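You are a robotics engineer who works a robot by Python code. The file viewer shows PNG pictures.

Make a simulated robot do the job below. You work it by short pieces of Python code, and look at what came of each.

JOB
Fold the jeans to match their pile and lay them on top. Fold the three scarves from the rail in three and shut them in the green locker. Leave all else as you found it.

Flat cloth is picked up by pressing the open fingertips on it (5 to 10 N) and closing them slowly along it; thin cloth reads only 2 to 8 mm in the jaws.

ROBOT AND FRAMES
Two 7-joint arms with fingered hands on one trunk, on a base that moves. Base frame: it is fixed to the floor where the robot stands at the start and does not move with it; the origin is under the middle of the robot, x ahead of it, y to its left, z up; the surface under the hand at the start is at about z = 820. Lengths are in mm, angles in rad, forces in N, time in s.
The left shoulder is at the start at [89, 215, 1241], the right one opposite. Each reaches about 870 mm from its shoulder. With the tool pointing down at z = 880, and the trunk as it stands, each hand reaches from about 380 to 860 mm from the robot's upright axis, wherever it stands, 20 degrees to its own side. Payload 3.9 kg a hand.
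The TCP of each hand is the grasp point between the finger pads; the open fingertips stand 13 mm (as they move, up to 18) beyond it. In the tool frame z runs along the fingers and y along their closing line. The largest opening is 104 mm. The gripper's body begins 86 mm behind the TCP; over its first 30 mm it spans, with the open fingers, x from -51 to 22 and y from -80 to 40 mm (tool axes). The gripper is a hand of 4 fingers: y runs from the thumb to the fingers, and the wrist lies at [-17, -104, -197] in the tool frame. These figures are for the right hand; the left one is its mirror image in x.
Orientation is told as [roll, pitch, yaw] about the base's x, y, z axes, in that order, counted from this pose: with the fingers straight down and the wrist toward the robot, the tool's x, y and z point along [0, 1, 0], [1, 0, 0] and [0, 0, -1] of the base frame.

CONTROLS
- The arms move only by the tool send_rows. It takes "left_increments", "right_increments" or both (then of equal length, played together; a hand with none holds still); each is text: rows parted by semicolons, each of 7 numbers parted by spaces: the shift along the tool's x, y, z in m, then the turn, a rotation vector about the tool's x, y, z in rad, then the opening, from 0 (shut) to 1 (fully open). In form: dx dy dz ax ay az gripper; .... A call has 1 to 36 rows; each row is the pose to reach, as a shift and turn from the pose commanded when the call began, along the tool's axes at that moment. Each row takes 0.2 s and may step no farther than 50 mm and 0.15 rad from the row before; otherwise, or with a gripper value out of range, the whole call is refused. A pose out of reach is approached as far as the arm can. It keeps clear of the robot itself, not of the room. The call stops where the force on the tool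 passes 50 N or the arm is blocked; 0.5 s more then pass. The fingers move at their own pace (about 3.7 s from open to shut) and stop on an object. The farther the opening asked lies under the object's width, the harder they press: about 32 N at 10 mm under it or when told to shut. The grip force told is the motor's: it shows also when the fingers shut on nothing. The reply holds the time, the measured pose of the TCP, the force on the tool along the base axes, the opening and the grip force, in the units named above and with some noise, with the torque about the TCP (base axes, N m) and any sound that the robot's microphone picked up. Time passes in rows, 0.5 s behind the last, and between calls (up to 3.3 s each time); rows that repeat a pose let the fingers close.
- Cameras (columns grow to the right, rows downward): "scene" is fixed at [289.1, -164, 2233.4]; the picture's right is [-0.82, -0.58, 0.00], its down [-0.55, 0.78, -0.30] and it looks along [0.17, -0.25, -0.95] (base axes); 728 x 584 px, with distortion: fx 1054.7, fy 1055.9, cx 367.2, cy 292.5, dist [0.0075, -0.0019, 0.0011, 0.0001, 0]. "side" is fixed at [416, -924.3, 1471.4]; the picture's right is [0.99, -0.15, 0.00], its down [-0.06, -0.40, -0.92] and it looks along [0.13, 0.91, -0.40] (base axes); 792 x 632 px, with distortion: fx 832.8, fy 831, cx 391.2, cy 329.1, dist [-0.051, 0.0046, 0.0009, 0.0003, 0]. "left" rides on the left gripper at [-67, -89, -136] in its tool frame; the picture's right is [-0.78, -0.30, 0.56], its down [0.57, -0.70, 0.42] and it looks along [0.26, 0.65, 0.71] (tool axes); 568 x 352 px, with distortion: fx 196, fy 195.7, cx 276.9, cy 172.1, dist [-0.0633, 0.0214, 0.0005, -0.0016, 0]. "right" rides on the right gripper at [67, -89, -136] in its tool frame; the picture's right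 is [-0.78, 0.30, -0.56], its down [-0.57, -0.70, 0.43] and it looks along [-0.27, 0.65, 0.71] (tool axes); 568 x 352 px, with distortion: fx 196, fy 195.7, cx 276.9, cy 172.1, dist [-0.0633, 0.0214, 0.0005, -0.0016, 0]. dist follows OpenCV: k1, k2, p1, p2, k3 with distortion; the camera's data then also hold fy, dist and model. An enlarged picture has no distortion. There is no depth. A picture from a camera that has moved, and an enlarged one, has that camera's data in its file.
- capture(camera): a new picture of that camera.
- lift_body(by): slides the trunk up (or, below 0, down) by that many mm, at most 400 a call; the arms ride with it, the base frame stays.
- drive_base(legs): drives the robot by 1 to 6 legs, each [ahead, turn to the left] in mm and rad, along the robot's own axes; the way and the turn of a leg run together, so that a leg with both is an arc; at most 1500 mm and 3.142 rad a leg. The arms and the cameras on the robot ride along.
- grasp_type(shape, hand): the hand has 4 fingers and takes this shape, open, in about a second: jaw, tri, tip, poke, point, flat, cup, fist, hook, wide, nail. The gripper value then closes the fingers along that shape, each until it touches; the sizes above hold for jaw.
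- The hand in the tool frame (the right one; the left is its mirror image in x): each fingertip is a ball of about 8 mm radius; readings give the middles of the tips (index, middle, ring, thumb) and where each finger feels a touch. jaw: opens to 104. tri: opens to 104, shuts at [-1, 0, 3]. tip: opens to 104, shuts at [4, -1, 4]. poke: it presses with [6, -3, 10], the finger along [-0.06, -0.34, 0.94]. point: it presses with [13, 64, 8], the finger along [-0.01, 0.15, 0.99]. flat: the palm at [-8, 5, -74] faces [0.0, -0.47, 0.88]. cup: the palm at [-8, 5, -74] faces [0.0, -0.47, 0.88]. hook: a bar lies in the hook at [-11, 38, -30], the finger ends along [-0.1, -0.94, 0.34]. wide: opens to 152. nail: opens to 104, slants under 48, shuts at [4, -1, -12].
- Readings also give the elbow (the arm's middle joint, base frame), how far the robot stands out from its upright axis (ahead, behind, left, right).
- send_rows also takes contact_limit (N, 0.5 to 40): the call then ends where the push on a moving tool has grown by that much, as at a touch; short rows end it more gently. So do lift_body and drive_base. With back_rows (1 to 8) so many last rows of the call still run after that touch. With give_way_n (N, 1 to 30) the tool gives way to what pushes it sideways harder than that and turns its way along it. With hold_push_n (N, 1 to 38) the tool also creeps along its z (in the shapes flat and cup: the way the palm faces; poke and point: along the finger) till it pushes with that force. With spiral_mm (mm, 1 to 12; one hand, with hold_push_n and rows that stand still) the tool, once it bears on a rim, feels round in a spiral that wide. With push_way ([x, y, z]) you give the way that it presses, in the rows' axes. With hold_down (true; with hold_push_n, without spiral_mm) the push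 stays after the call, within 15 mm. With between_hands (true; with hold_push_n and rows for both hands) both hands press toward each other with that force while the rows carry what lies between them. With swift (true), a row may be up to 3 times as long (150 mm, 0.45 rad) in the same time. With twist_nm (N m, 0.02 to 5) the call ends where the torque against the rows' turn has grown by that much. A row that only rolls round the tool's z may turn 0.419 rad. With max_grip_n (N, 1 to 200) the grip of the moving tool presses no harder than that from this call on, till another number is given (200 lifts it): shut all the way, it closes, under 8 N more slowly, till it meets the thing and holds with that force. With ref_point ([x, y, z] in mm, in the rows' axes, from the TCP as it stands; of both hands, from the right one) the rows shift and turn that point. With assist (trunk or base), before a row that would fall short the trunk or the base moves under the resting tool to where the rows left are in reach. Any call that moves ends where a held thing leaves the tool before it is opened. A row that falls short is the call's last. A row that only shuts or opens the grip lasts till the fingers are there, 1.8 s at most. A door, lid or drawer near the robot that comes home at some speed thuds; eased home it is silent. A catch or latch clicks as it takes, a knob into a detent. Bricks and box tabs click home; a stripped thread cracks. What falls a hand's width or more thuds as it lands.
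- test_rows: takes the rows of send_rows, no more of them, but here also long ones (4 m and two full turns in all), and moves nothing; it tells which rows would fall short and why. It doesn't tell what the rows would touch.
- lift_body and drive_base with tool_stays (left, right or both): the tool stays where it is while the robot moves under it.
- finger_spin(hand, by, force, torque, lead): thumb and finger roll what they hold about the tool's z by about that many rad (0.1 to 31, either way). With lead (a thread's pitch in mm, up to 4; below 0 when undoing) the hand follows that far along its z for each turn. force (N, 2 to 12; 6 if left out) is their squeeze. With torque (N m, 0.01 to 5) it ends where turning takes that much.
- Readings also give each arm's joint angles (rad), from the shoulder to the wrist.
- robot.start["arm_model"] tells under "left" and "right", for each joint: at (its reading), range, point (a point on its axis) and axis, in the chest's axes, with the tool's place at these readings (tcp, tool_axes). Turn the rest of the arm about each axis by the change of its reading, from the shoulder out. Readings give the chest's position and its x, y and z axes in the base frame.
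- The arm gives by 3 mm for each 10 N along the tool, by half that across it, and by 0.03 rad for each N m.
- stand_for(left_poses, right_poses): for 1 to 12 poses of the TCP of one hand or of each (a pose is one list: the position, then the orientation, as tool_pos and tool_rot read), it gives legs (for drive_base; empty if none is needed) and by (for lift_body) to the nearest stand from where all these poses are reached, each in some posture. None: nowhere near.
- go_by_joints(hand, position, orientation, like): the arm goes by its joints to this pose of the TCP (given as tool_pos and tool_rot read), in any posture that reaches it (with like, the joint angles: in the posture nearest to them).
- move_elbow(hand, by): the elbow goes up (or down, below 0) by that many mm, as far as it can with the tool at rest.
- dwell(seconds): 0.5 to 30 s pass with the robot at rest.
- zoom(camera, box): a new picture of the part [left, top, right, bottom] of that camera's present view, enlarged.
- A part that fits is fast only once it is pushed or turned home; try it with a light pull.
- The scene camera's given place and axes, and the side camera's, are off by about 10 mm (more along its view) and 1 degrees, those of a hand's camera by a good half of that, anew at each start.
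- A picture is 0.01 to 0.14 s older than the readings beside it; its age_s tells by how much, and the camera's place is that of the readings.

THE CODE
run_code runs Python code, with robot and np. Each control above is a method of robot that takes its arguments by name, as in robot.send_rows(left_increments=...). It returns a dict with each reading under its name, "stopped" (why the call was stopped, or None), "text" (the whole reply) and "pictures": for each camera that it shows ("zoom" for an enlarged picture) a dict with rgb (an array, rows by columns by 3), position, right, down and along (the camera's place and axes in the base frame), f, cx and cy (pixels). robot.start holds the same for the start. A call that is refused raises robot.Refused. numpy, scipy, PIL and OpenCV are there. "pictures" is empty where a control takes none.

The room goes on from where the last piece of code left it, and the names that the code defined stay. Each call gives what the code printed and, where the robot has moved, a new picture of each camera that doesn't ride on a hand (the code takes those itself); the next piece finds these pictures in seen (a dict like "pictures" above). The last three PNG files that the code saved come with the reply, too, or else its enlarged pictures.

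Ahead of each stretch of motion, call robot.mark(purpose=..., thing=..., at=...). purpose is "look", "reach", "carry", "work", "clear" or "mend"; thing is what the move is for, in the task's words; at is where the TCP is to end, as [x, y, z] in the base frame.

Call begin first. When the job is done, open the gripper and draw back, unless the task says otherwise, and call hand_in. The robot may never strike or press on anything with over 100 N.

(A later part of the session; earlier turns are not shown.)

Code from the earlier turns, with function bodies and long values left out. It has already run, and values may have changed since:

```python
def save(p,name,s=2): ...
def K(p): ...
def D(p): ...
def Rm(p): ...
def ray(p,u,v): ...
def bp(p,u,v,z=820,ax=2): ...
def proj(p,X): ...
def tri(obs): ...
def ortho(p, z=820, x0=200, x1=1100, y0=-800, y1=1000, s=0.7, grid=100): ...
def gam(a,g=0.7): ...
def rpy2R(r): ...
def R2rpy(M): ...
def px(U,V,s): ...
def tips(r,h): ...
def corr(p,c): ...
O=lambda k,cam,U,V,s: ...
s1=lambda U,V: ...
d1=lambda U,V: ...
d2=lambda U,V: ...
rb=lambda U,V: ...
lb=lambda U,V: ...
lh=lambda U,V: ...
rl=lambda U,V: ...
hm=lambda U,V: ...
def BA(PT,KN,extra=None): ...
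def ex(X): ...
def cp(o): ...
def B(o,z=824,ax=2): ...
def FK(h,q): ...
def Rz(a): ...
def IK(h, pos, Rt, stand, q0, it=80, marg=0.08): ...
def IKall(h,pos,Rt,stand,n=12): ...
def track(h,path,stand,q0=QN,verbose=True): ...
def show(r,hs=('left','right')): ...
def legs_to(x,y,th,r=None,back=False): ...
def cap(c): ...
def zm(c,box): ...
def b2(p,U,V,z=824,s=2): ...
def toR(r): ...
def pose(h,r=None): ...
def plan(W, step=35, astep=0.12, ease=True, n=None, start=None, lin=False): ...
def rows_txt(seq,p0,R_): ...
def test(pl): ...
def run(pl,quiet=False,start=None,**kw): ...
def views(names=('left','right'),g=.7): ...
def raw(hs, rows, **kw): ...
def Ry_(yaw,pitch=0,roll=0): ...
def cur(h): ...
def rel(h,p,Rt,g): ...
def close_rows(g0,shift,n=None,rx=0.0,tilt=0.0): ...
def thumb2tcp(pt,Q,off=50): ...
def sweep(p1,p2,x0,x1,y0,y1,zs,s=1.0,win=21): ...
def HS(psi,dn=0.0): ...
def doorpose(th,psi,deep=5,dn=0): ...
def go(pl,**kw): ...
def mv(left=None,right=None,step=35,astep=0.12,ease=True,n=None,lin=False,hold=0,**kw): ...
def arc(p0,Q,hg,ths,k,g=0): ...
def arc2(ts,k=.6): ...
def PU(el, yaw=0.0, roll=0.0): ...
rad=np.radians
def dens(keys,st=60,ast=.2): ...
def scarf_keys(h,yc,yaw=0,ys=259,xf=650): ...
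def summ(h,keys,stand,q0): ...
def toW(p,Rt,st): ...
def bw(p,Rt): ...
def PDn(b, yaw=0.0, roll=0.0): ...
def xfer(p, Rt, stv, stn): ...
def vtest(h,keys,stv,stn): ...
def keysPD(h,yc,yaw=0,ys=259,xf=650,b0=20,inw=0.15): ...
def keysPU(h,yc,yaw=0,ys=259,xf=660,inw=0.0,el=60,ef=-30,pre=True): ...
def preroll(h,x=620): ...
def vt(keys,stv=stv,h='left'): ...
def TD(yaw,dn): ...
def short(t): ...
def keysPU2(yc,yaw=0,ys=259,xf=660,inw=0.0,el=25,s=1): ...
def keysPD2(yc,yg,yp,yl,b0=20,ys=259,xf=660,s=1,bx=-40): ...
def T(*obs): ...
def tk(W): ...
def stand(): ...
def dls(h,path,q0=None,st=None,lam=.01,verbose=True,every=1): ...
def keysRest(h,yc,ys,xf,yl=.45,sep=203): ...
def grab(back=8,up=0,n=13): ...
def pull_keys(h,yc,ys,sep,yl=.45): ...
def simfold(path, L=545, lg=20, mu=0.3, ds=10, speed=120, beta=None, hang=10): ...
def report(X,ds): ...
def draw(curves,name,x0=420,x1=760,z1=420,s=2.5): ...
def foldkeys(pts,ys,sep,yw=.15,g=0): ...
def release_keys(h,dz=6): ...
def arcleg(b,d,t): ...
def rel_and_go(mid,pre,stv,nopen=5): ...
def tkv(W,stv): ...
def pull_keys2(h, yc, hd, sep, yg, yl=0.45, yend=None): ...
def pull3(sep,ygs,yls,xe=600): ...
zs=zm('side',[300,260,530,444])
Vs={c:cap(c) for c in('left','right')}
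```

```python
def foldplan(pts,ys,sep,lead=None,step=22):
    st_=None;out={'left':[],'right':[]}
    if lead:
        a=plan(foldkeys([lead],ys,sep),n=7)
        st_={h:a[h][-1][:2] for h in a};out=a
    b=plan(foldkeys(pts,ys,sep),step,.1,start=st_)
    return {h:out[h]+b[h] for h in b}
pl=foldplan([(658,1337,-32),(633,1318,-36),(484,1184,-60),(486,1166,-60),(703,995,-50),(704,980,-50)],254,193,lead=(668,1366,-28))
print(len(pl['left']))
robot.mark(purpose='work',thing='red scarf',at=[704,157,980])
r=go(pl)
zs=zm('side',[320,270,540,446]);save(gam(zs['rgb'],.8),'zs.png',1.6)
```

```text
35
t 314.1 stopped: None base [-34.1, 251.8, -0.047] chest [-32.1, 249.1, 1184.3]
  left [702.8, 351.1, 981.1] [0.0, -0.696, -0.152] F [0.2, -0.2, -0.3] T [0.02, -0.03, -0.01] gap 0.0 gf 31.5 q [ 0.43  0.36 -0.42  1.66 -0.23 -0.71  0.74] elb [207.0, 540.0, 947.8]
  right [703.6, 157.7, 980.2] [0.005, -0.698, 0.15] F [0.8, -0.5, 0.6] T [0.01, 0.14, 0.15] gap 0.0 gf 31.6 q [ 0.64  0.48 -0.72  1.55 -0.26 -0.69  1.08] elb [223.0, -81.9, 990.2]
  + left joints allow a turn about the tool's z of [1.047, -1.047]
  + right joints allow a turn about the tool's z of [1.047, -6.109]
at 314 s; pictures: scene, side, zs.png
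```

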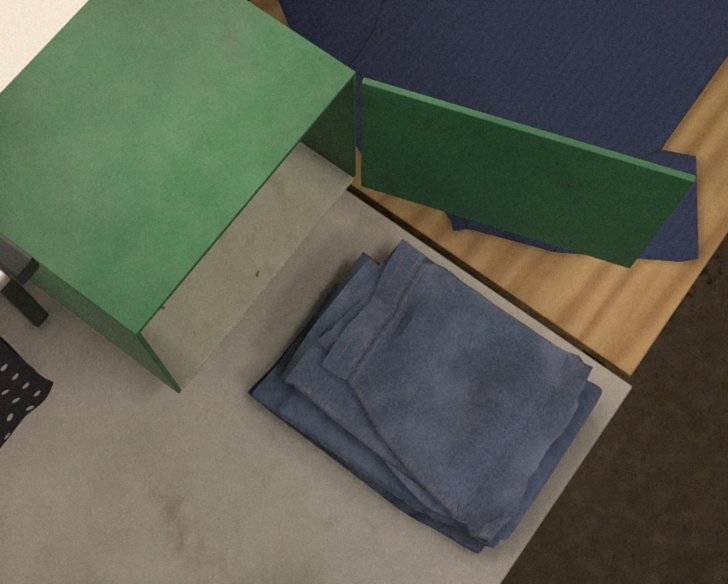

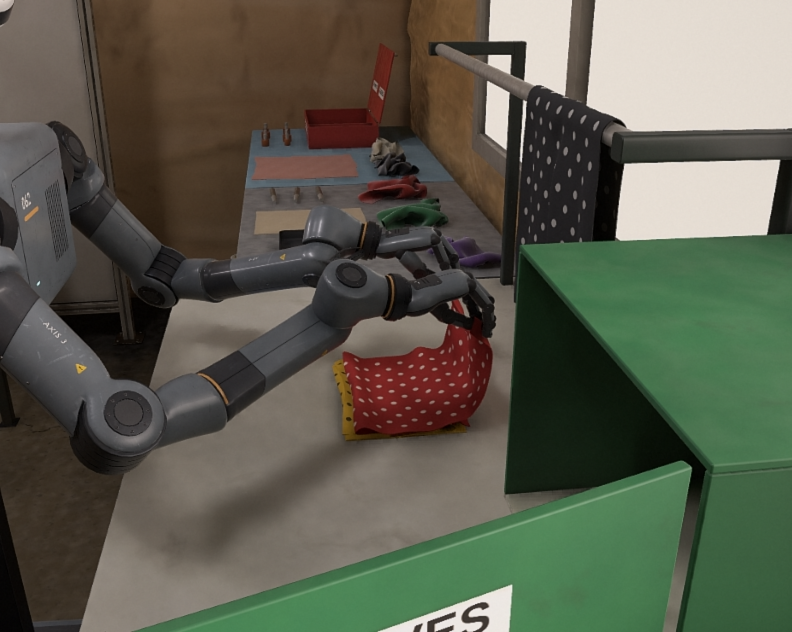

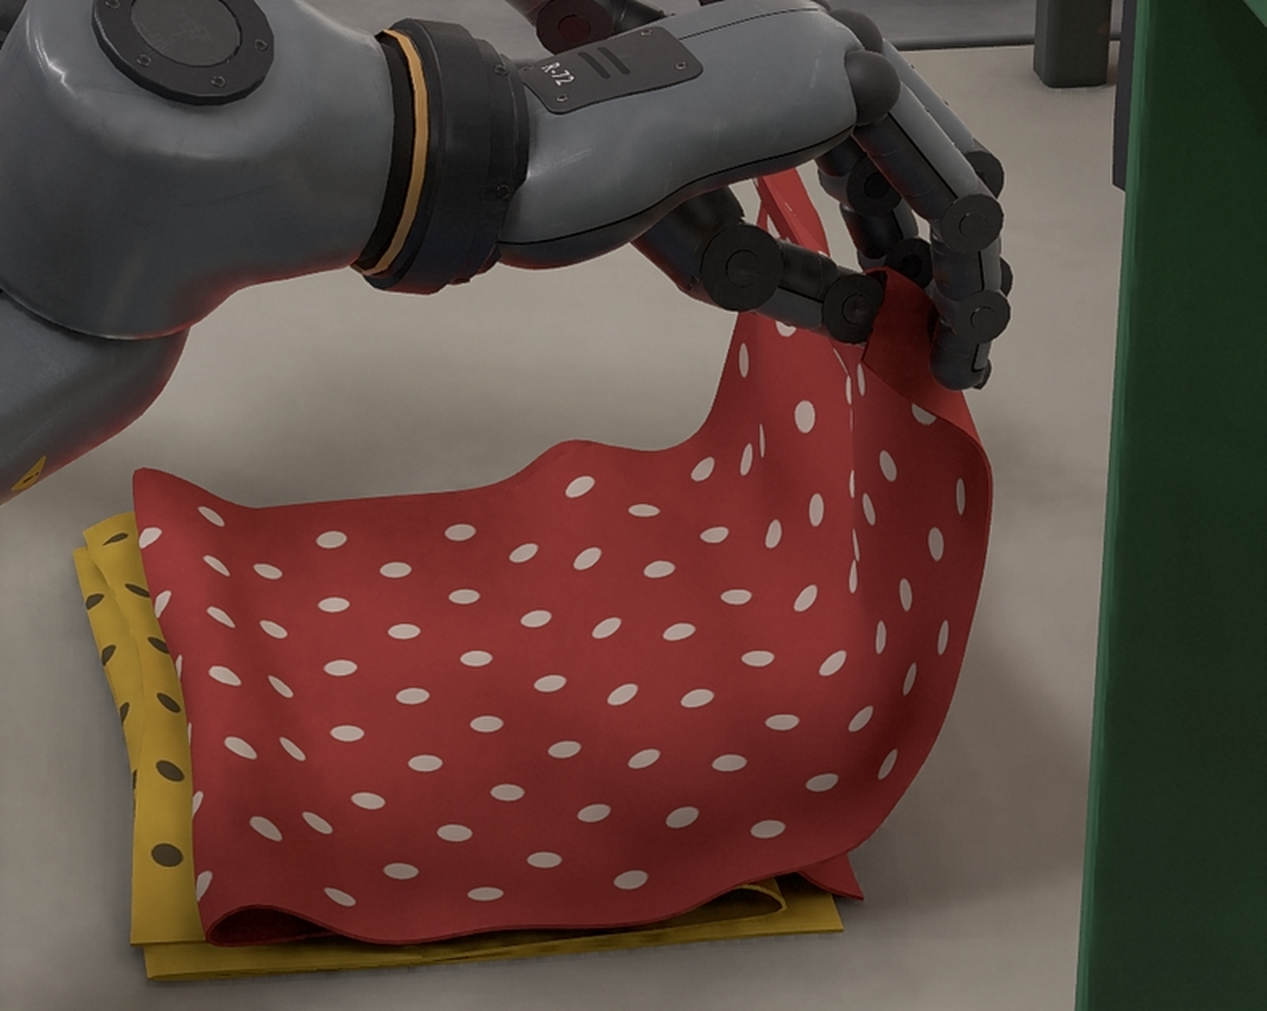

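```python
pts_=((862,897),(790,872),(700,908),(380,941),(230,946),(207,935),(235,910),(290,907),(380,940),(640,922),(720,888),(790,868),(870,840),(935,740),(975,610),(991,480),(975,437),(865,362))
pr=np.array([bp(zs,*px(u,v,1.6),126,1) for u,v in pts_]);print(np.c_[pr.round(0),np.r_[0,np.linalg.norm(np.diff(pr,axis=0),axis=1).cumsum().round(0)]])
print(bp(zs,*px(135,490,1.6),845).round(0))
```

```text
[[685. 126. 834.   0.]
 [666. 126. 843.  22.]
 [642. 126. 834.  47.]
 [558. 126. 832. 131.]
 [519. 126. 834. 170.]
 [513. 126. 838. 177.]
 [520. 126. 844. 187.]
 [535. 126. 844. 201.]
 [558. 126. 832. 227.]
 [626. 126. 831. 296.]
 [647. 126. 840. 318.]
 [666. 126. 844. 337.]
 [687. 126. 851. 359.]
 [703. 126. 879. 392.]
 [712. 126. 916. 430.]
 [714. 126. 952. 467.]
 [710. 126. 965. 480.]
 [680. 126. 987. 517.]]
[518. 376. 845.]
at 314 s; pictures: none, as the robot has not moved
```

```python
robot.mark(purpose='work',thing='red scarf',at=[549,157,857])
r=go(plan(foldkeys([(699,970,-50),(626,915,-54),(549,857,-58)],254,194),20,.1))
zs=zm('side',[310,320,490,464]);save(gam(zs['rgb'],.8),'zs.png',1.6)
Vs={c:cap(c) for c in('left','right')}
save(gam(Vs['left']['rgb'],.7),'left.png',2);save(gam(Vs['right']['rgb'],.7),'right.png',2)
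```

```text
t 317.3 stopped: None base [-34.1, 251.8, -0.047] chest [-32.0, 249.1, 1184.6]
  left [549.5, 350.7, 856.5] [-0.002, -0.567, -0.152] F [0.3, -0.2, -0.1] T [0.04, -0.02, -0.02] gap 0.0 gf 32.0 q [-0.07  0.34 -0.52  1.95 -0.48 -0.68  0.8 ] elb [56.8, 549.9, 906.0]
  right [549.2, 157.0, 856.3] [-0.003, -0.559, 0.148] F [0.7, -0.7, 0.4] T [0.07, 0.09, 0.17] gap 0.0 gf 32.0 q [ 0.2   0.56 -0.81  1.87 -0.5  -0.78  1.16] elb [101.1, -112.0, 937.2]
  + left joints allow a turn about the tool's z of [1.396, -0.524]
  + right joints allow a turn about the tool's z of [1.047, -4.363]
at 317 s; pictures: scene, side, zs.png, left.png, right.png
```

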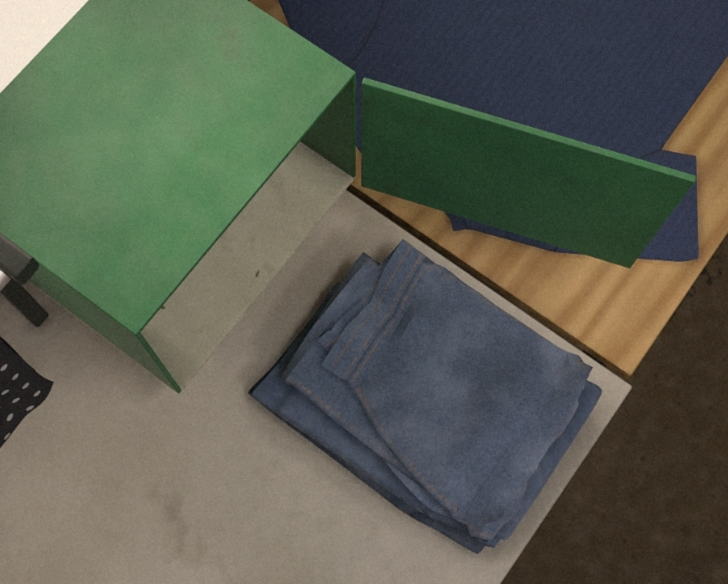

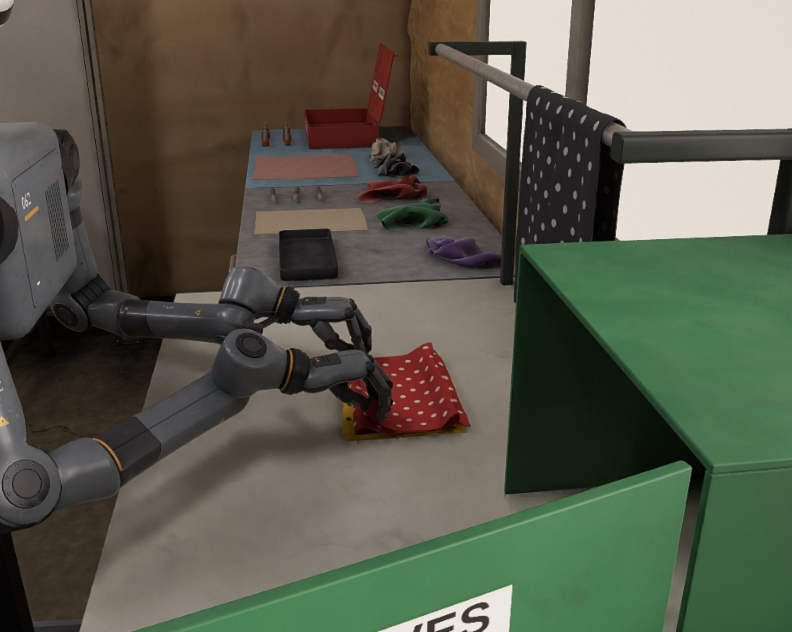

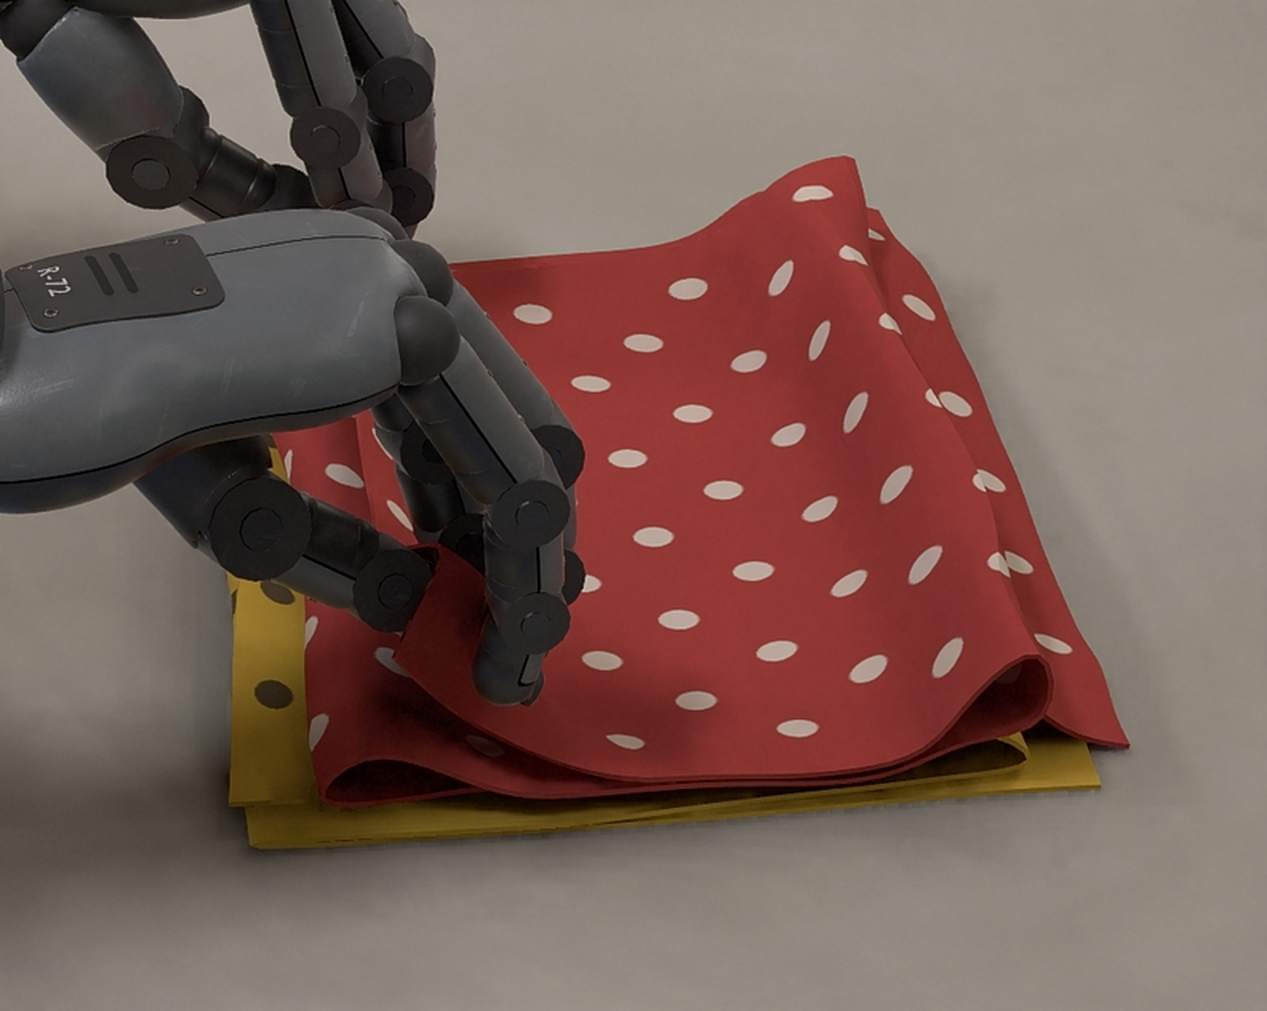

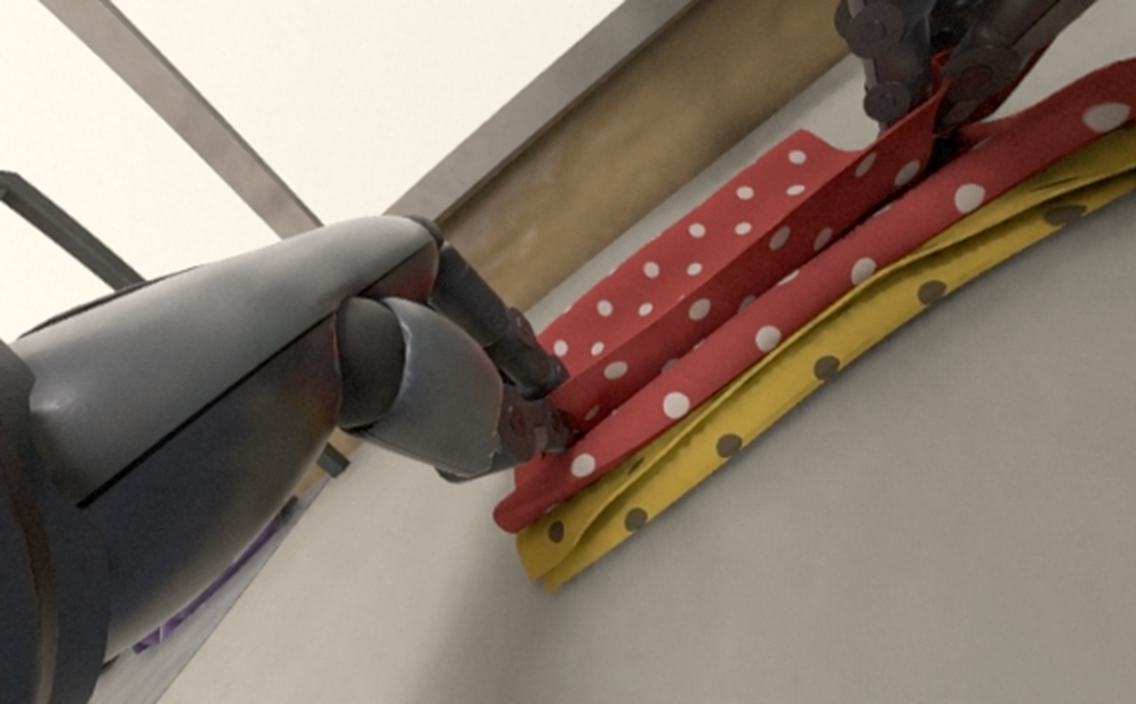

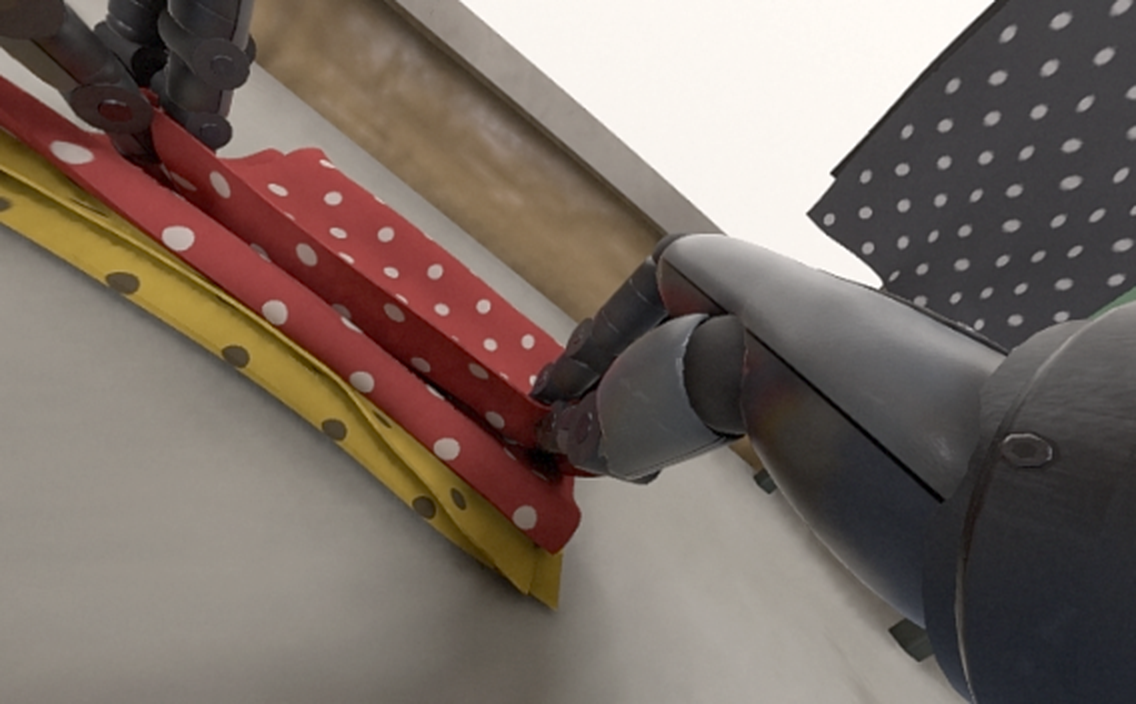

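```python
def release_keys(h,dz=12):
    p,Q=pose(h)
    return [(p+[-1,0,dz],Q,.28),(p+[-52,0,dz+7],Q,.4)]
stn=stand();stB=arcleg(stn,80,-.185);print(np.round(stB,2))
pre={'right':([655,-145,1080],PDn(rad(14),-.03)),'left':([665,58,1080],PDn(rad(14),-.62))}
mid={'right':([590,-80,1060],PDn(rad(-14),.2)),'left':([625,128,1060],PDn(rad(-14),-.85))}
pl=rel_and_go(mid,pre,stB)
for h in pl: o=dls(h,[a[:2] for a in pl[h]],every=7)
G={'right':([745,-157,1077],PDn(rad(20),-.08)),'left':([742,43,1073],PDn(rad(20),-.3))}
print(tk({h:[a[:2] for a in pl[h][::2]]+[pl[h][-1][:2],xfer(*G[h],stB,stn)] for h in G}))
robot.mark(purpose='clear',thing='red scarf',at=pl['right'][-1][0].round().tolist())
r=go(pl)
zs=zm('side',[310,320,490,464]);save(gam(zs['rgb'],.8),'zs.png',1.6)
```

```text
[  47.11  237.99   -0.23 1184.6 ]
   r [549. 157. 859.] e0 [ 0.2   0.56 -0.81  1.88 -0.5  -0.79  1.15] elb [ 101. -113.  938.] wr [361. 113. 970.] ax6z 0.85
   r [495. 157. 886.] e0 [ 0.09  0.63 -0.82  2.1  -0.53 -0.89  1.12] elb [  67. -130.  941.] wr [306. 113. 997.] ax6z 0.84
   r [ 528.   83. 1030.] e0 [-0.1   0.58 -0.35  2.11 -0.83 -0.19  1.34] elb [  17. -128.  937.] wr [ 321.    1. 1033.] ax6z 0.96
   r [ 618.   -6. 1079.] e0 [ 0.24 -0.16  0.25  1.5  -0.63  0.77  0.61] elb [125.  61. 912.] wr [446. -60. 947.] ax6z 0.41
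   r [ 636.  -16. 1080.] e0 [ 0.35 -0.17  0.32  1.35 -0.54  0.89  0.48] elb [153.  66. 924.] wr [475. -58. 931.] ax6z 0.29
   l [549. 351. 859.] e0 [-0.06  0.34 -0.52  1.95 -0.48 -0.69  0.79] elb [ 58. 551. 906.] wr [360. 397. 969.] ax6z -0.67
   l [495. 351. 886.] e0 [-0.2   0.38 -0.56  2.16 -0.52 -0.77  0.77] elb [ 15. 562. 911.] wr [306. 397. 996.] ax6z -0.65
   l [ 528.  290. 1030.] e0 [-0.08  0.37 -0.48  2.16 -0.43 -0.25  0.74] elb [ 54. 561. 909.] wr [ 340.  410. 1032.] ax6z -0.64
   l [ 597.  198. 1079.] e0 [ 0.15 -0.31 -0.26  1.5  -0.4   0.65  0.19] elb [109. 369. 918.] wr [446. 297. 947.] ax6z -0.14
   l [ 608.  186. 1080.] e0 [ 0.24 -0.37 -0.2   1.34 -0.34  0.81  0.07] elb [129. 350. 931.] wr [465. 271. 931.] ax6z -0.04
every row is in reach
left 
t 323.9 stopped: None base [-34.2, 251.8, -0.047] chest [-32.2, 249.3, 1185.1]
  right [635.6, -15.1, 1081.2] [-3.137, -1.326, -2.993] F [5.2, -1.8, -1.4] T [-0.13, -0.66, 0.41] gap 72.2 gf 0.0 q [ 0.29 -0.03  0.12  1.4  -0.25  0.81  0.32] elb [140.0, 28.1, 915.9]
  left [610.8, 185.3, 1078.9] [3.14, -1.335, 2.716] F [-0.2, 0.0, -0.5] T [-0.01, -0.03, 0.01] gap 72.0 gf 0.1 q [ 0.7   0.46 -0.95  1.25 -2.01 -1.12  2.7 ] elb [266.1, 540.9, 997.0]
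  + left joints allow a turn about the tool's z of [5.585, -0.698]
  + right joints allow a turn about the tool's z of [0.175, -3.665]
at 324 s; pictures: scene, side, zs.png
```

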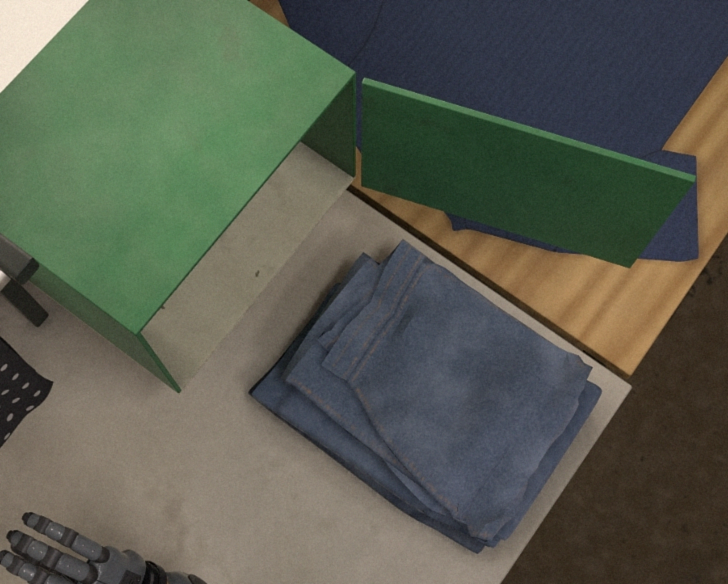

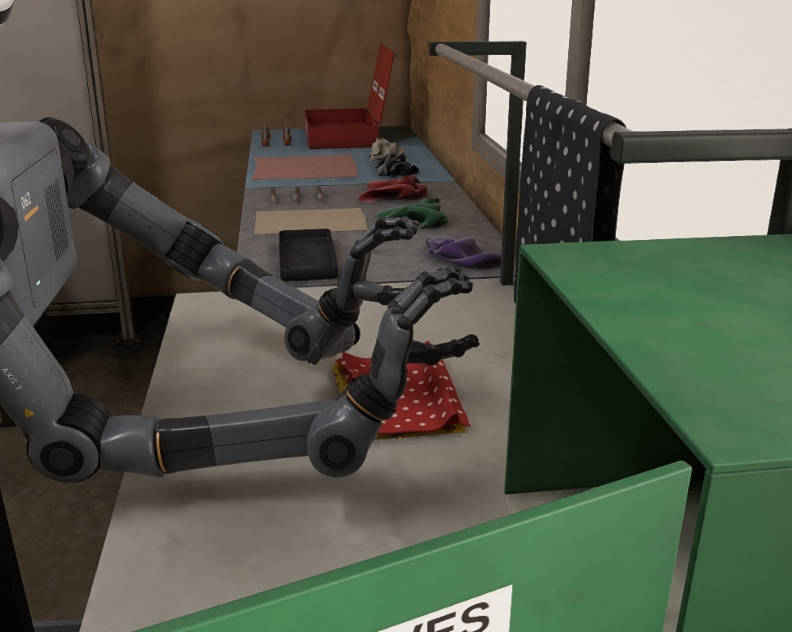

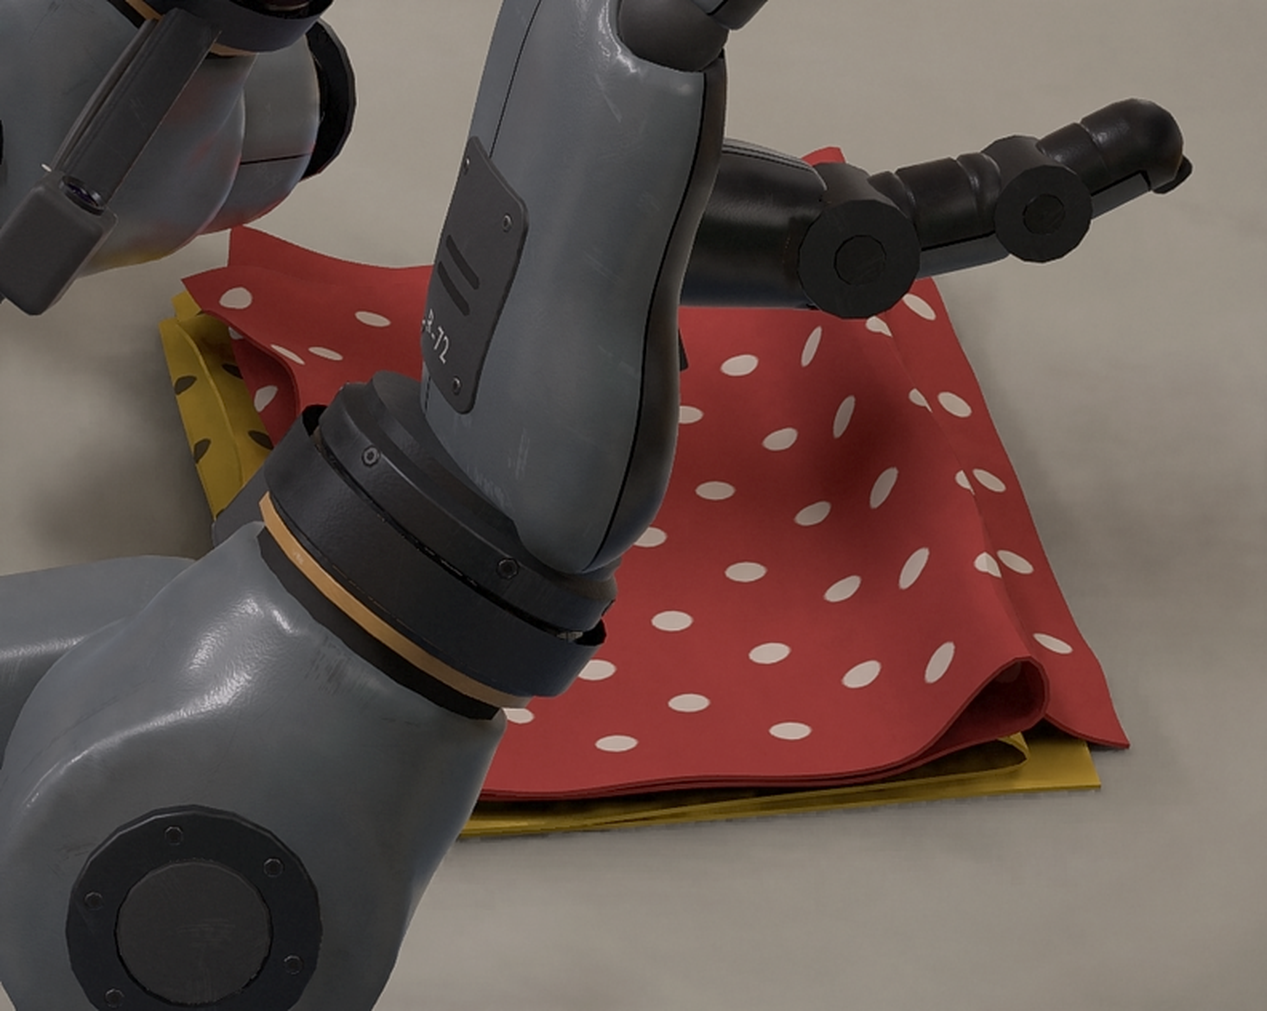

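```python
x,Rr,pts,axs=FK('left',cur('left'));print(axs[5].round(2),(pts[5][2]+stand()[3]).round())
robot.mark(purpose='reach',thing='black scarf',at=[655,-145,1080])
r=show(robot.drive_base(legs=[[80,-.185]]))
Vs={c:cap(c) for c in('left','right')};L2,R2=Vs['left'],Vs['right']
save(gam(Vs['left']['rgb'],.6),'left.png',2.5);save(gam(Vs['right']['rgb'],.6),'right.png',2.5)
zs=zm('scene',[0,250,300,490]);save(gam(zs['rgb'],.8),'zs.png',1.5)
```

```text
[ 0.64  0.72 -0.27] 931.0
t 325.6 stopped: None base [50.0, 237.3, -0.236] chest [47.5, 238.7, 1185.3]
  left [667.7, 57.4, 1080.0] [-3.14, -1.332, 2.524] F [-0.1, -0.2, -0.5] T [-0.04, -0.05, 0.01] gap 72.0 gf 0.1 q [ 0.7   0.47 -0.95  1.25 -2.01 -1.12  2.71] elb [396.0, 469.0, 996.9]
  right [655.7, -144.6, 1081.2] [-3.135, -1.328, 3.103] F [4.8, -2.7, -1.0] T [-0.25, -0.6, 0.4] gap 72.2 gf 0.1 q [ 0.29 -0.03  0.12  1.4  -0.25  0.81  0.32] elb [176.1, -11.1, 916.1]
at 326 s; pictures: scene, side, left.png, right.png, zs.png
```

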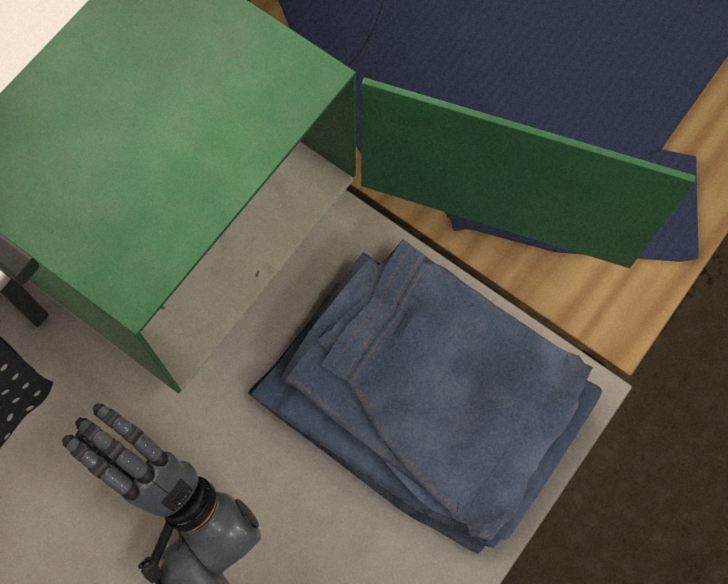

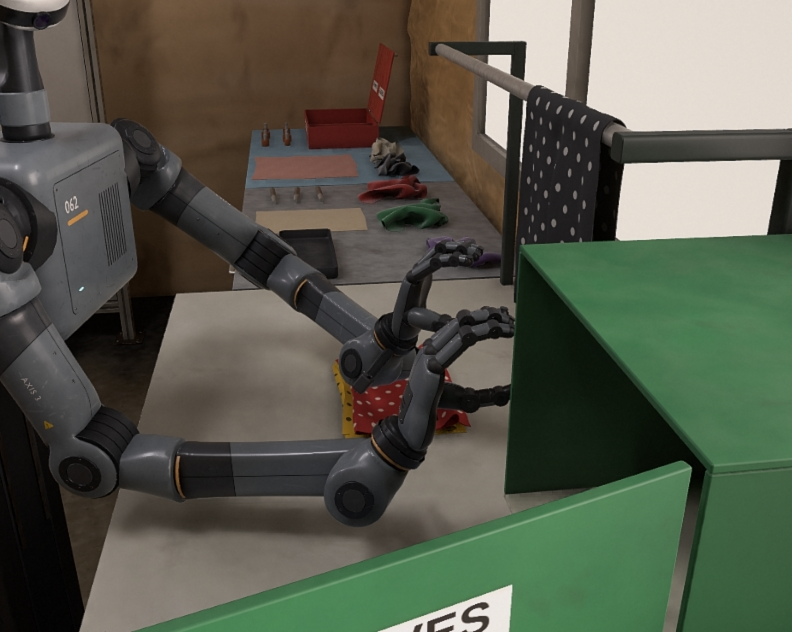

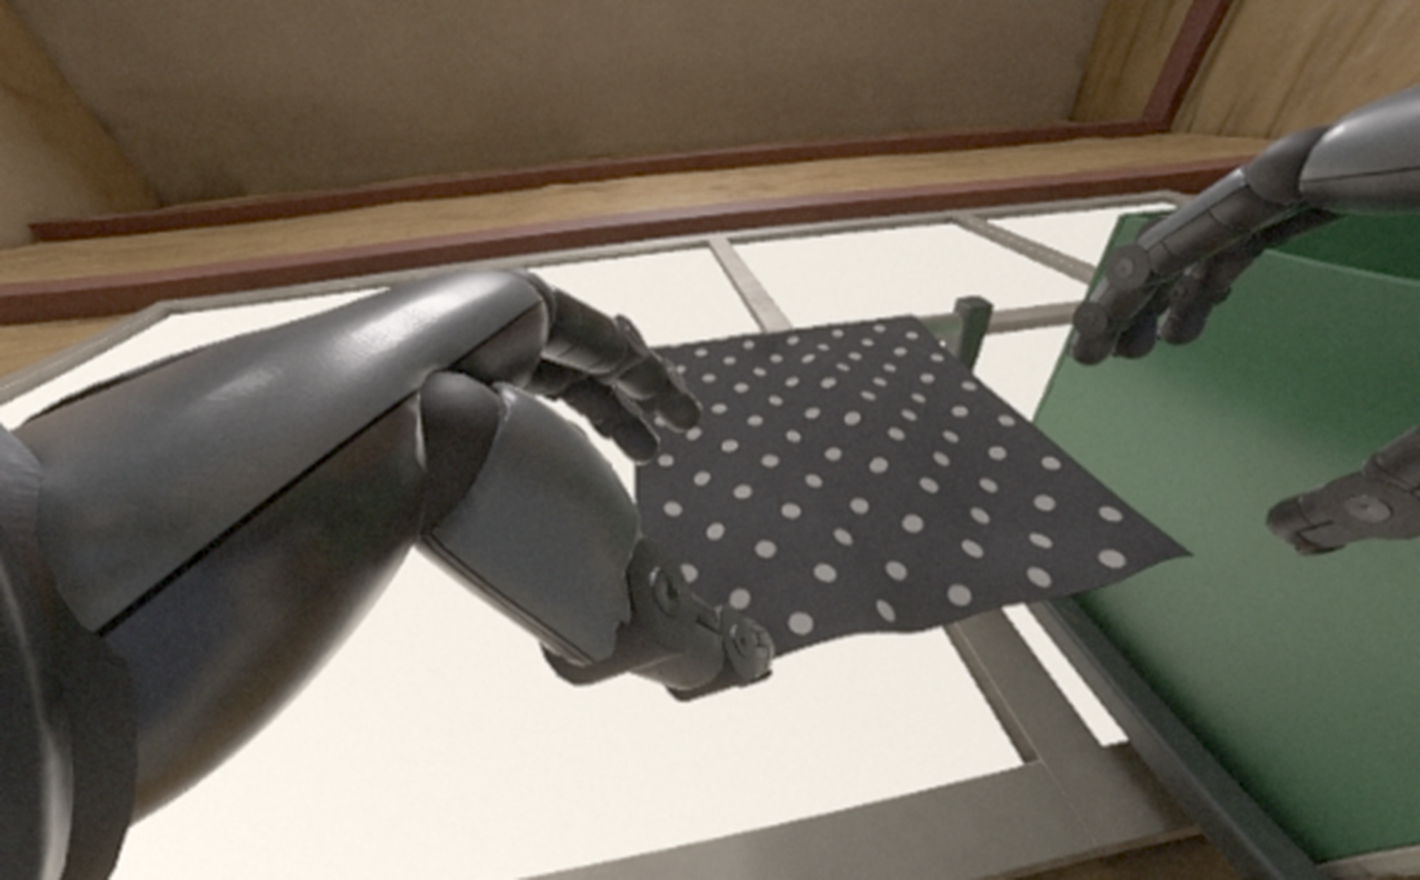

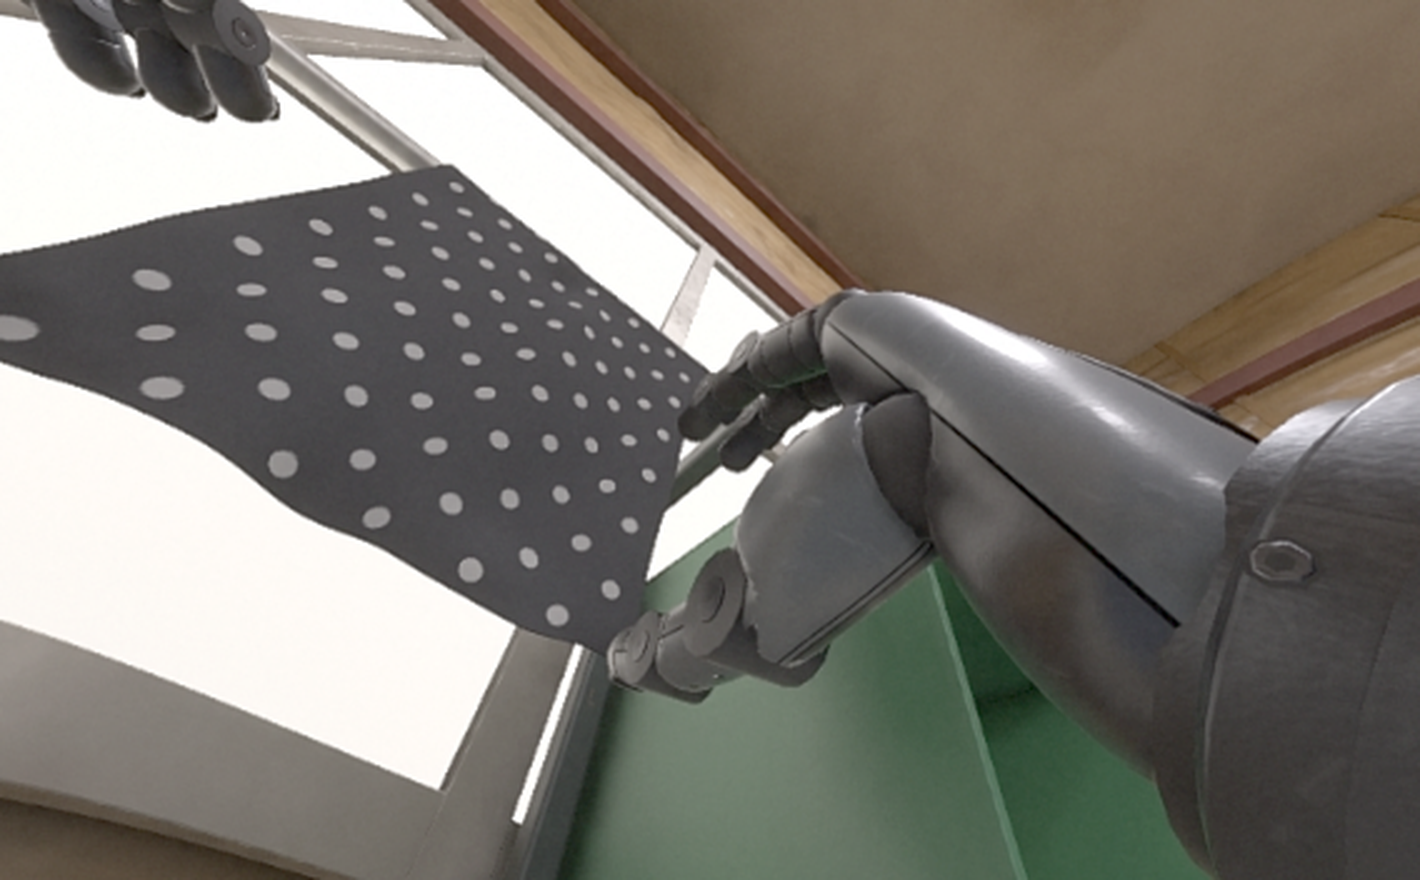

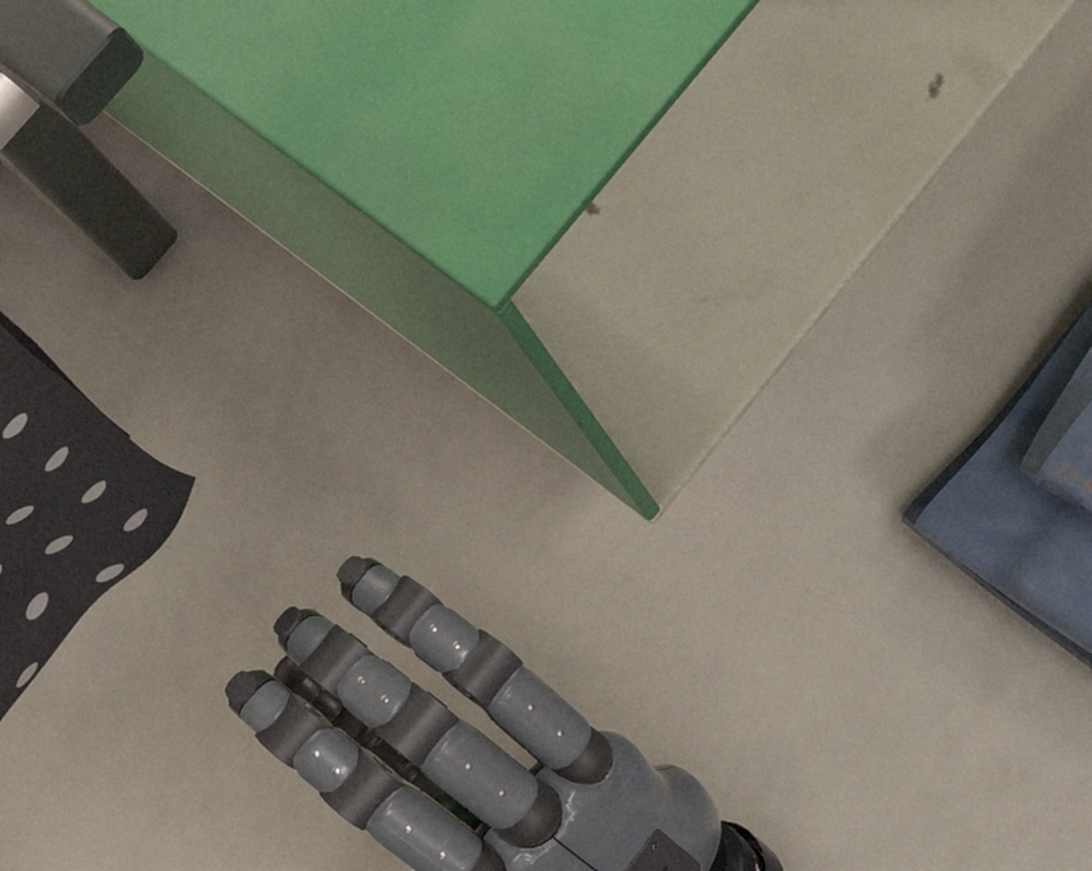

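```python
for a,b in (((688,572),(152,280)),((739,598),(155,332)),((800,623),(161,387)),((885,610),(283,464)),((958,595),(376,517)),((1039,576),(470,569)),((1111,558),(557,615)),((1110,513),(611,589))):
    print(T((L2,*a,2.5),(R2,*b,2.5)))
for x in(735,740,745): print(x,'R corner',bp(L2,*px(1193,554,2.5),x,0).round(0),'hem R',bp(R2,*px(600,651,2.5),x,0).round(0),'hem L',bp(R2,*px(2,362,2.5),x,0).round(0),'edge L',bp(R2,*px(2,254,2.5),x,0).round(0),bp(L2,*px(636,500,2.5),x,0).round(0))
print(T((L2,1193,554,2.5),(zs,195,477,1.5)),'back corner',bp(zs,*px(130,437,1.5),-175,1).round(0))
```

```text
(array([ 730.6,   58.2, 1104.8]), [1.5, 1.5])
(array([ 729.2,   38.8, 1086. ]), [1.4, 1.4])
(array([ 724.5,   18.4, 1066.9]), [1.4, 1.4])
(array([ 732.7,  -20.7, 1069.8]), [1.3, 1.3])
(array([ 734.7,  -56. , 1071.2]), [1.5, 1.5])
(array([ 733.3,  -95.6, 1071.4]), [1.4, 1.4])
(array([ 735.5, -136.7, 1074.1]), [1.4, 1.4])
(array([ 732. , -154.9, 1096.2]), [1.7, 1.7])
735 R corner [ 735. -174. 1066.] hem R [ 735. -161. 1071.] hem L [ 735.   50. 1058.] edge L [ 735.   84. 1089.] [ 735.   79. 1158.]
740 R corner [ 740. -180. 1069.] hem R [ 740. -163. 1073.] hem L [ 740.   53. 1061.] edge L [ 740.   88. 1092.] [ 740.   79. 1163.]
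745 R corner [ 745. -186. 1072.] hem R [ 745. -165. 1076.] hem L [ 745.   57. 1063.] edge L [ 745.   92. 1096.] [ 745.   79. 1168.]
(array([ 730.4, -167.4, 1063.9]), [0.1, 0.1]) back corner [1089. -175.  219.]
at 326 s; pictures: none, as the robot has not moved
```

```python
G={'left':([731,54,1072],PDn(rad(20),-.3),.68),'right':([736,-146,1082],PDn(rad(20),-.04),.68)}
pl=plan({h:[G[h]] for h in G},16,.08)
for h in pl:
    p,Q,_=pl[h][-1];pl[h]+=[(p+np.array([-9,0,0])*min(1,(i+1)/10),Q,0) for i in range(13)]
    dls(h,[a[:2] for a in pl[h][:8]],every=20)
robot.mark(purpose='reach',thing='black scarf',at=[727,-146,1082])
r=go(pl)
Vs={c:cap(c) for c in('left','right')}
save(gam(Vs['left']['rgb'],.6),'left.png',2);save(gam(Vs['right']['rgb'],.6),'right.png',2)
```

```text
l [ 673.   57. 1079.] e0 [ 0.71  0.44 -0.94  1.22 -2.01 -1.14  2.7 ] elb [396. 463. 997.] wr [546. 163. 930.] ax6z -0.27
   l [ 730.   54. 1072.] e0 [ 0.84  0.18 -0.86  0.74 -2.06 -1.36  2.63] elb [ 401.  379. 1008.] wr [593. 114. 907.] ax6z -0.27
   r [ 663. -145. 1081.] e0 [ 0.32 -0.03  0.13  1.36 -0.24  0.83  0.31] elb [184. -12. 920.] wr [ 498. -156.  931.] ax6z 0.19
   r [ 735. -146. 1082.] e0 [ 0.66  0.03  0.16  0.84 -0.11  1.1   0.17] elb [267. -32. 973.] wr [ 586. -157.  917.] ax6z 0.09
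t 333.7 stopped: None base [50.0, 237.3, -0.236] chest [48.1, 237.5, 1185.1]
  left [723.0, 52.6, 1071.4] [-3.133, -1.222, 2.834] F [-0.3, -0.1, -0.7] T [-0.02, -0.04, 0.02] gap 0.0 gf 32.2 q [ 0.82  0.19 -0.87  0.79 -2.05 -1.36  2.6 ] elb [399.0, 383.0, 1004.1]
  right [727.1, -146.6, 1080.9] [3.141, -1.225, 3.101] F [4.6, -3.3, -1.8] T [-0.36, -0.7, 0.43] gap 0.0 gf 31.6 q [0.58 0.09 0.   0.96 0.07 1.05 0.1 ] elb [248.9, -48.0, 961.1]
  + left_mean force [-0.23, -0.25, -0.38]
  + right_mean force [4.82, -3.15, -1.6]
  + left joints allow a turn about the tool's z of [2.443, -0.524]
  + right joints allow a turn about the tool's z of [0.698, -2.618]
at 334 s; pictures: scene, side, left.png, right.png
```

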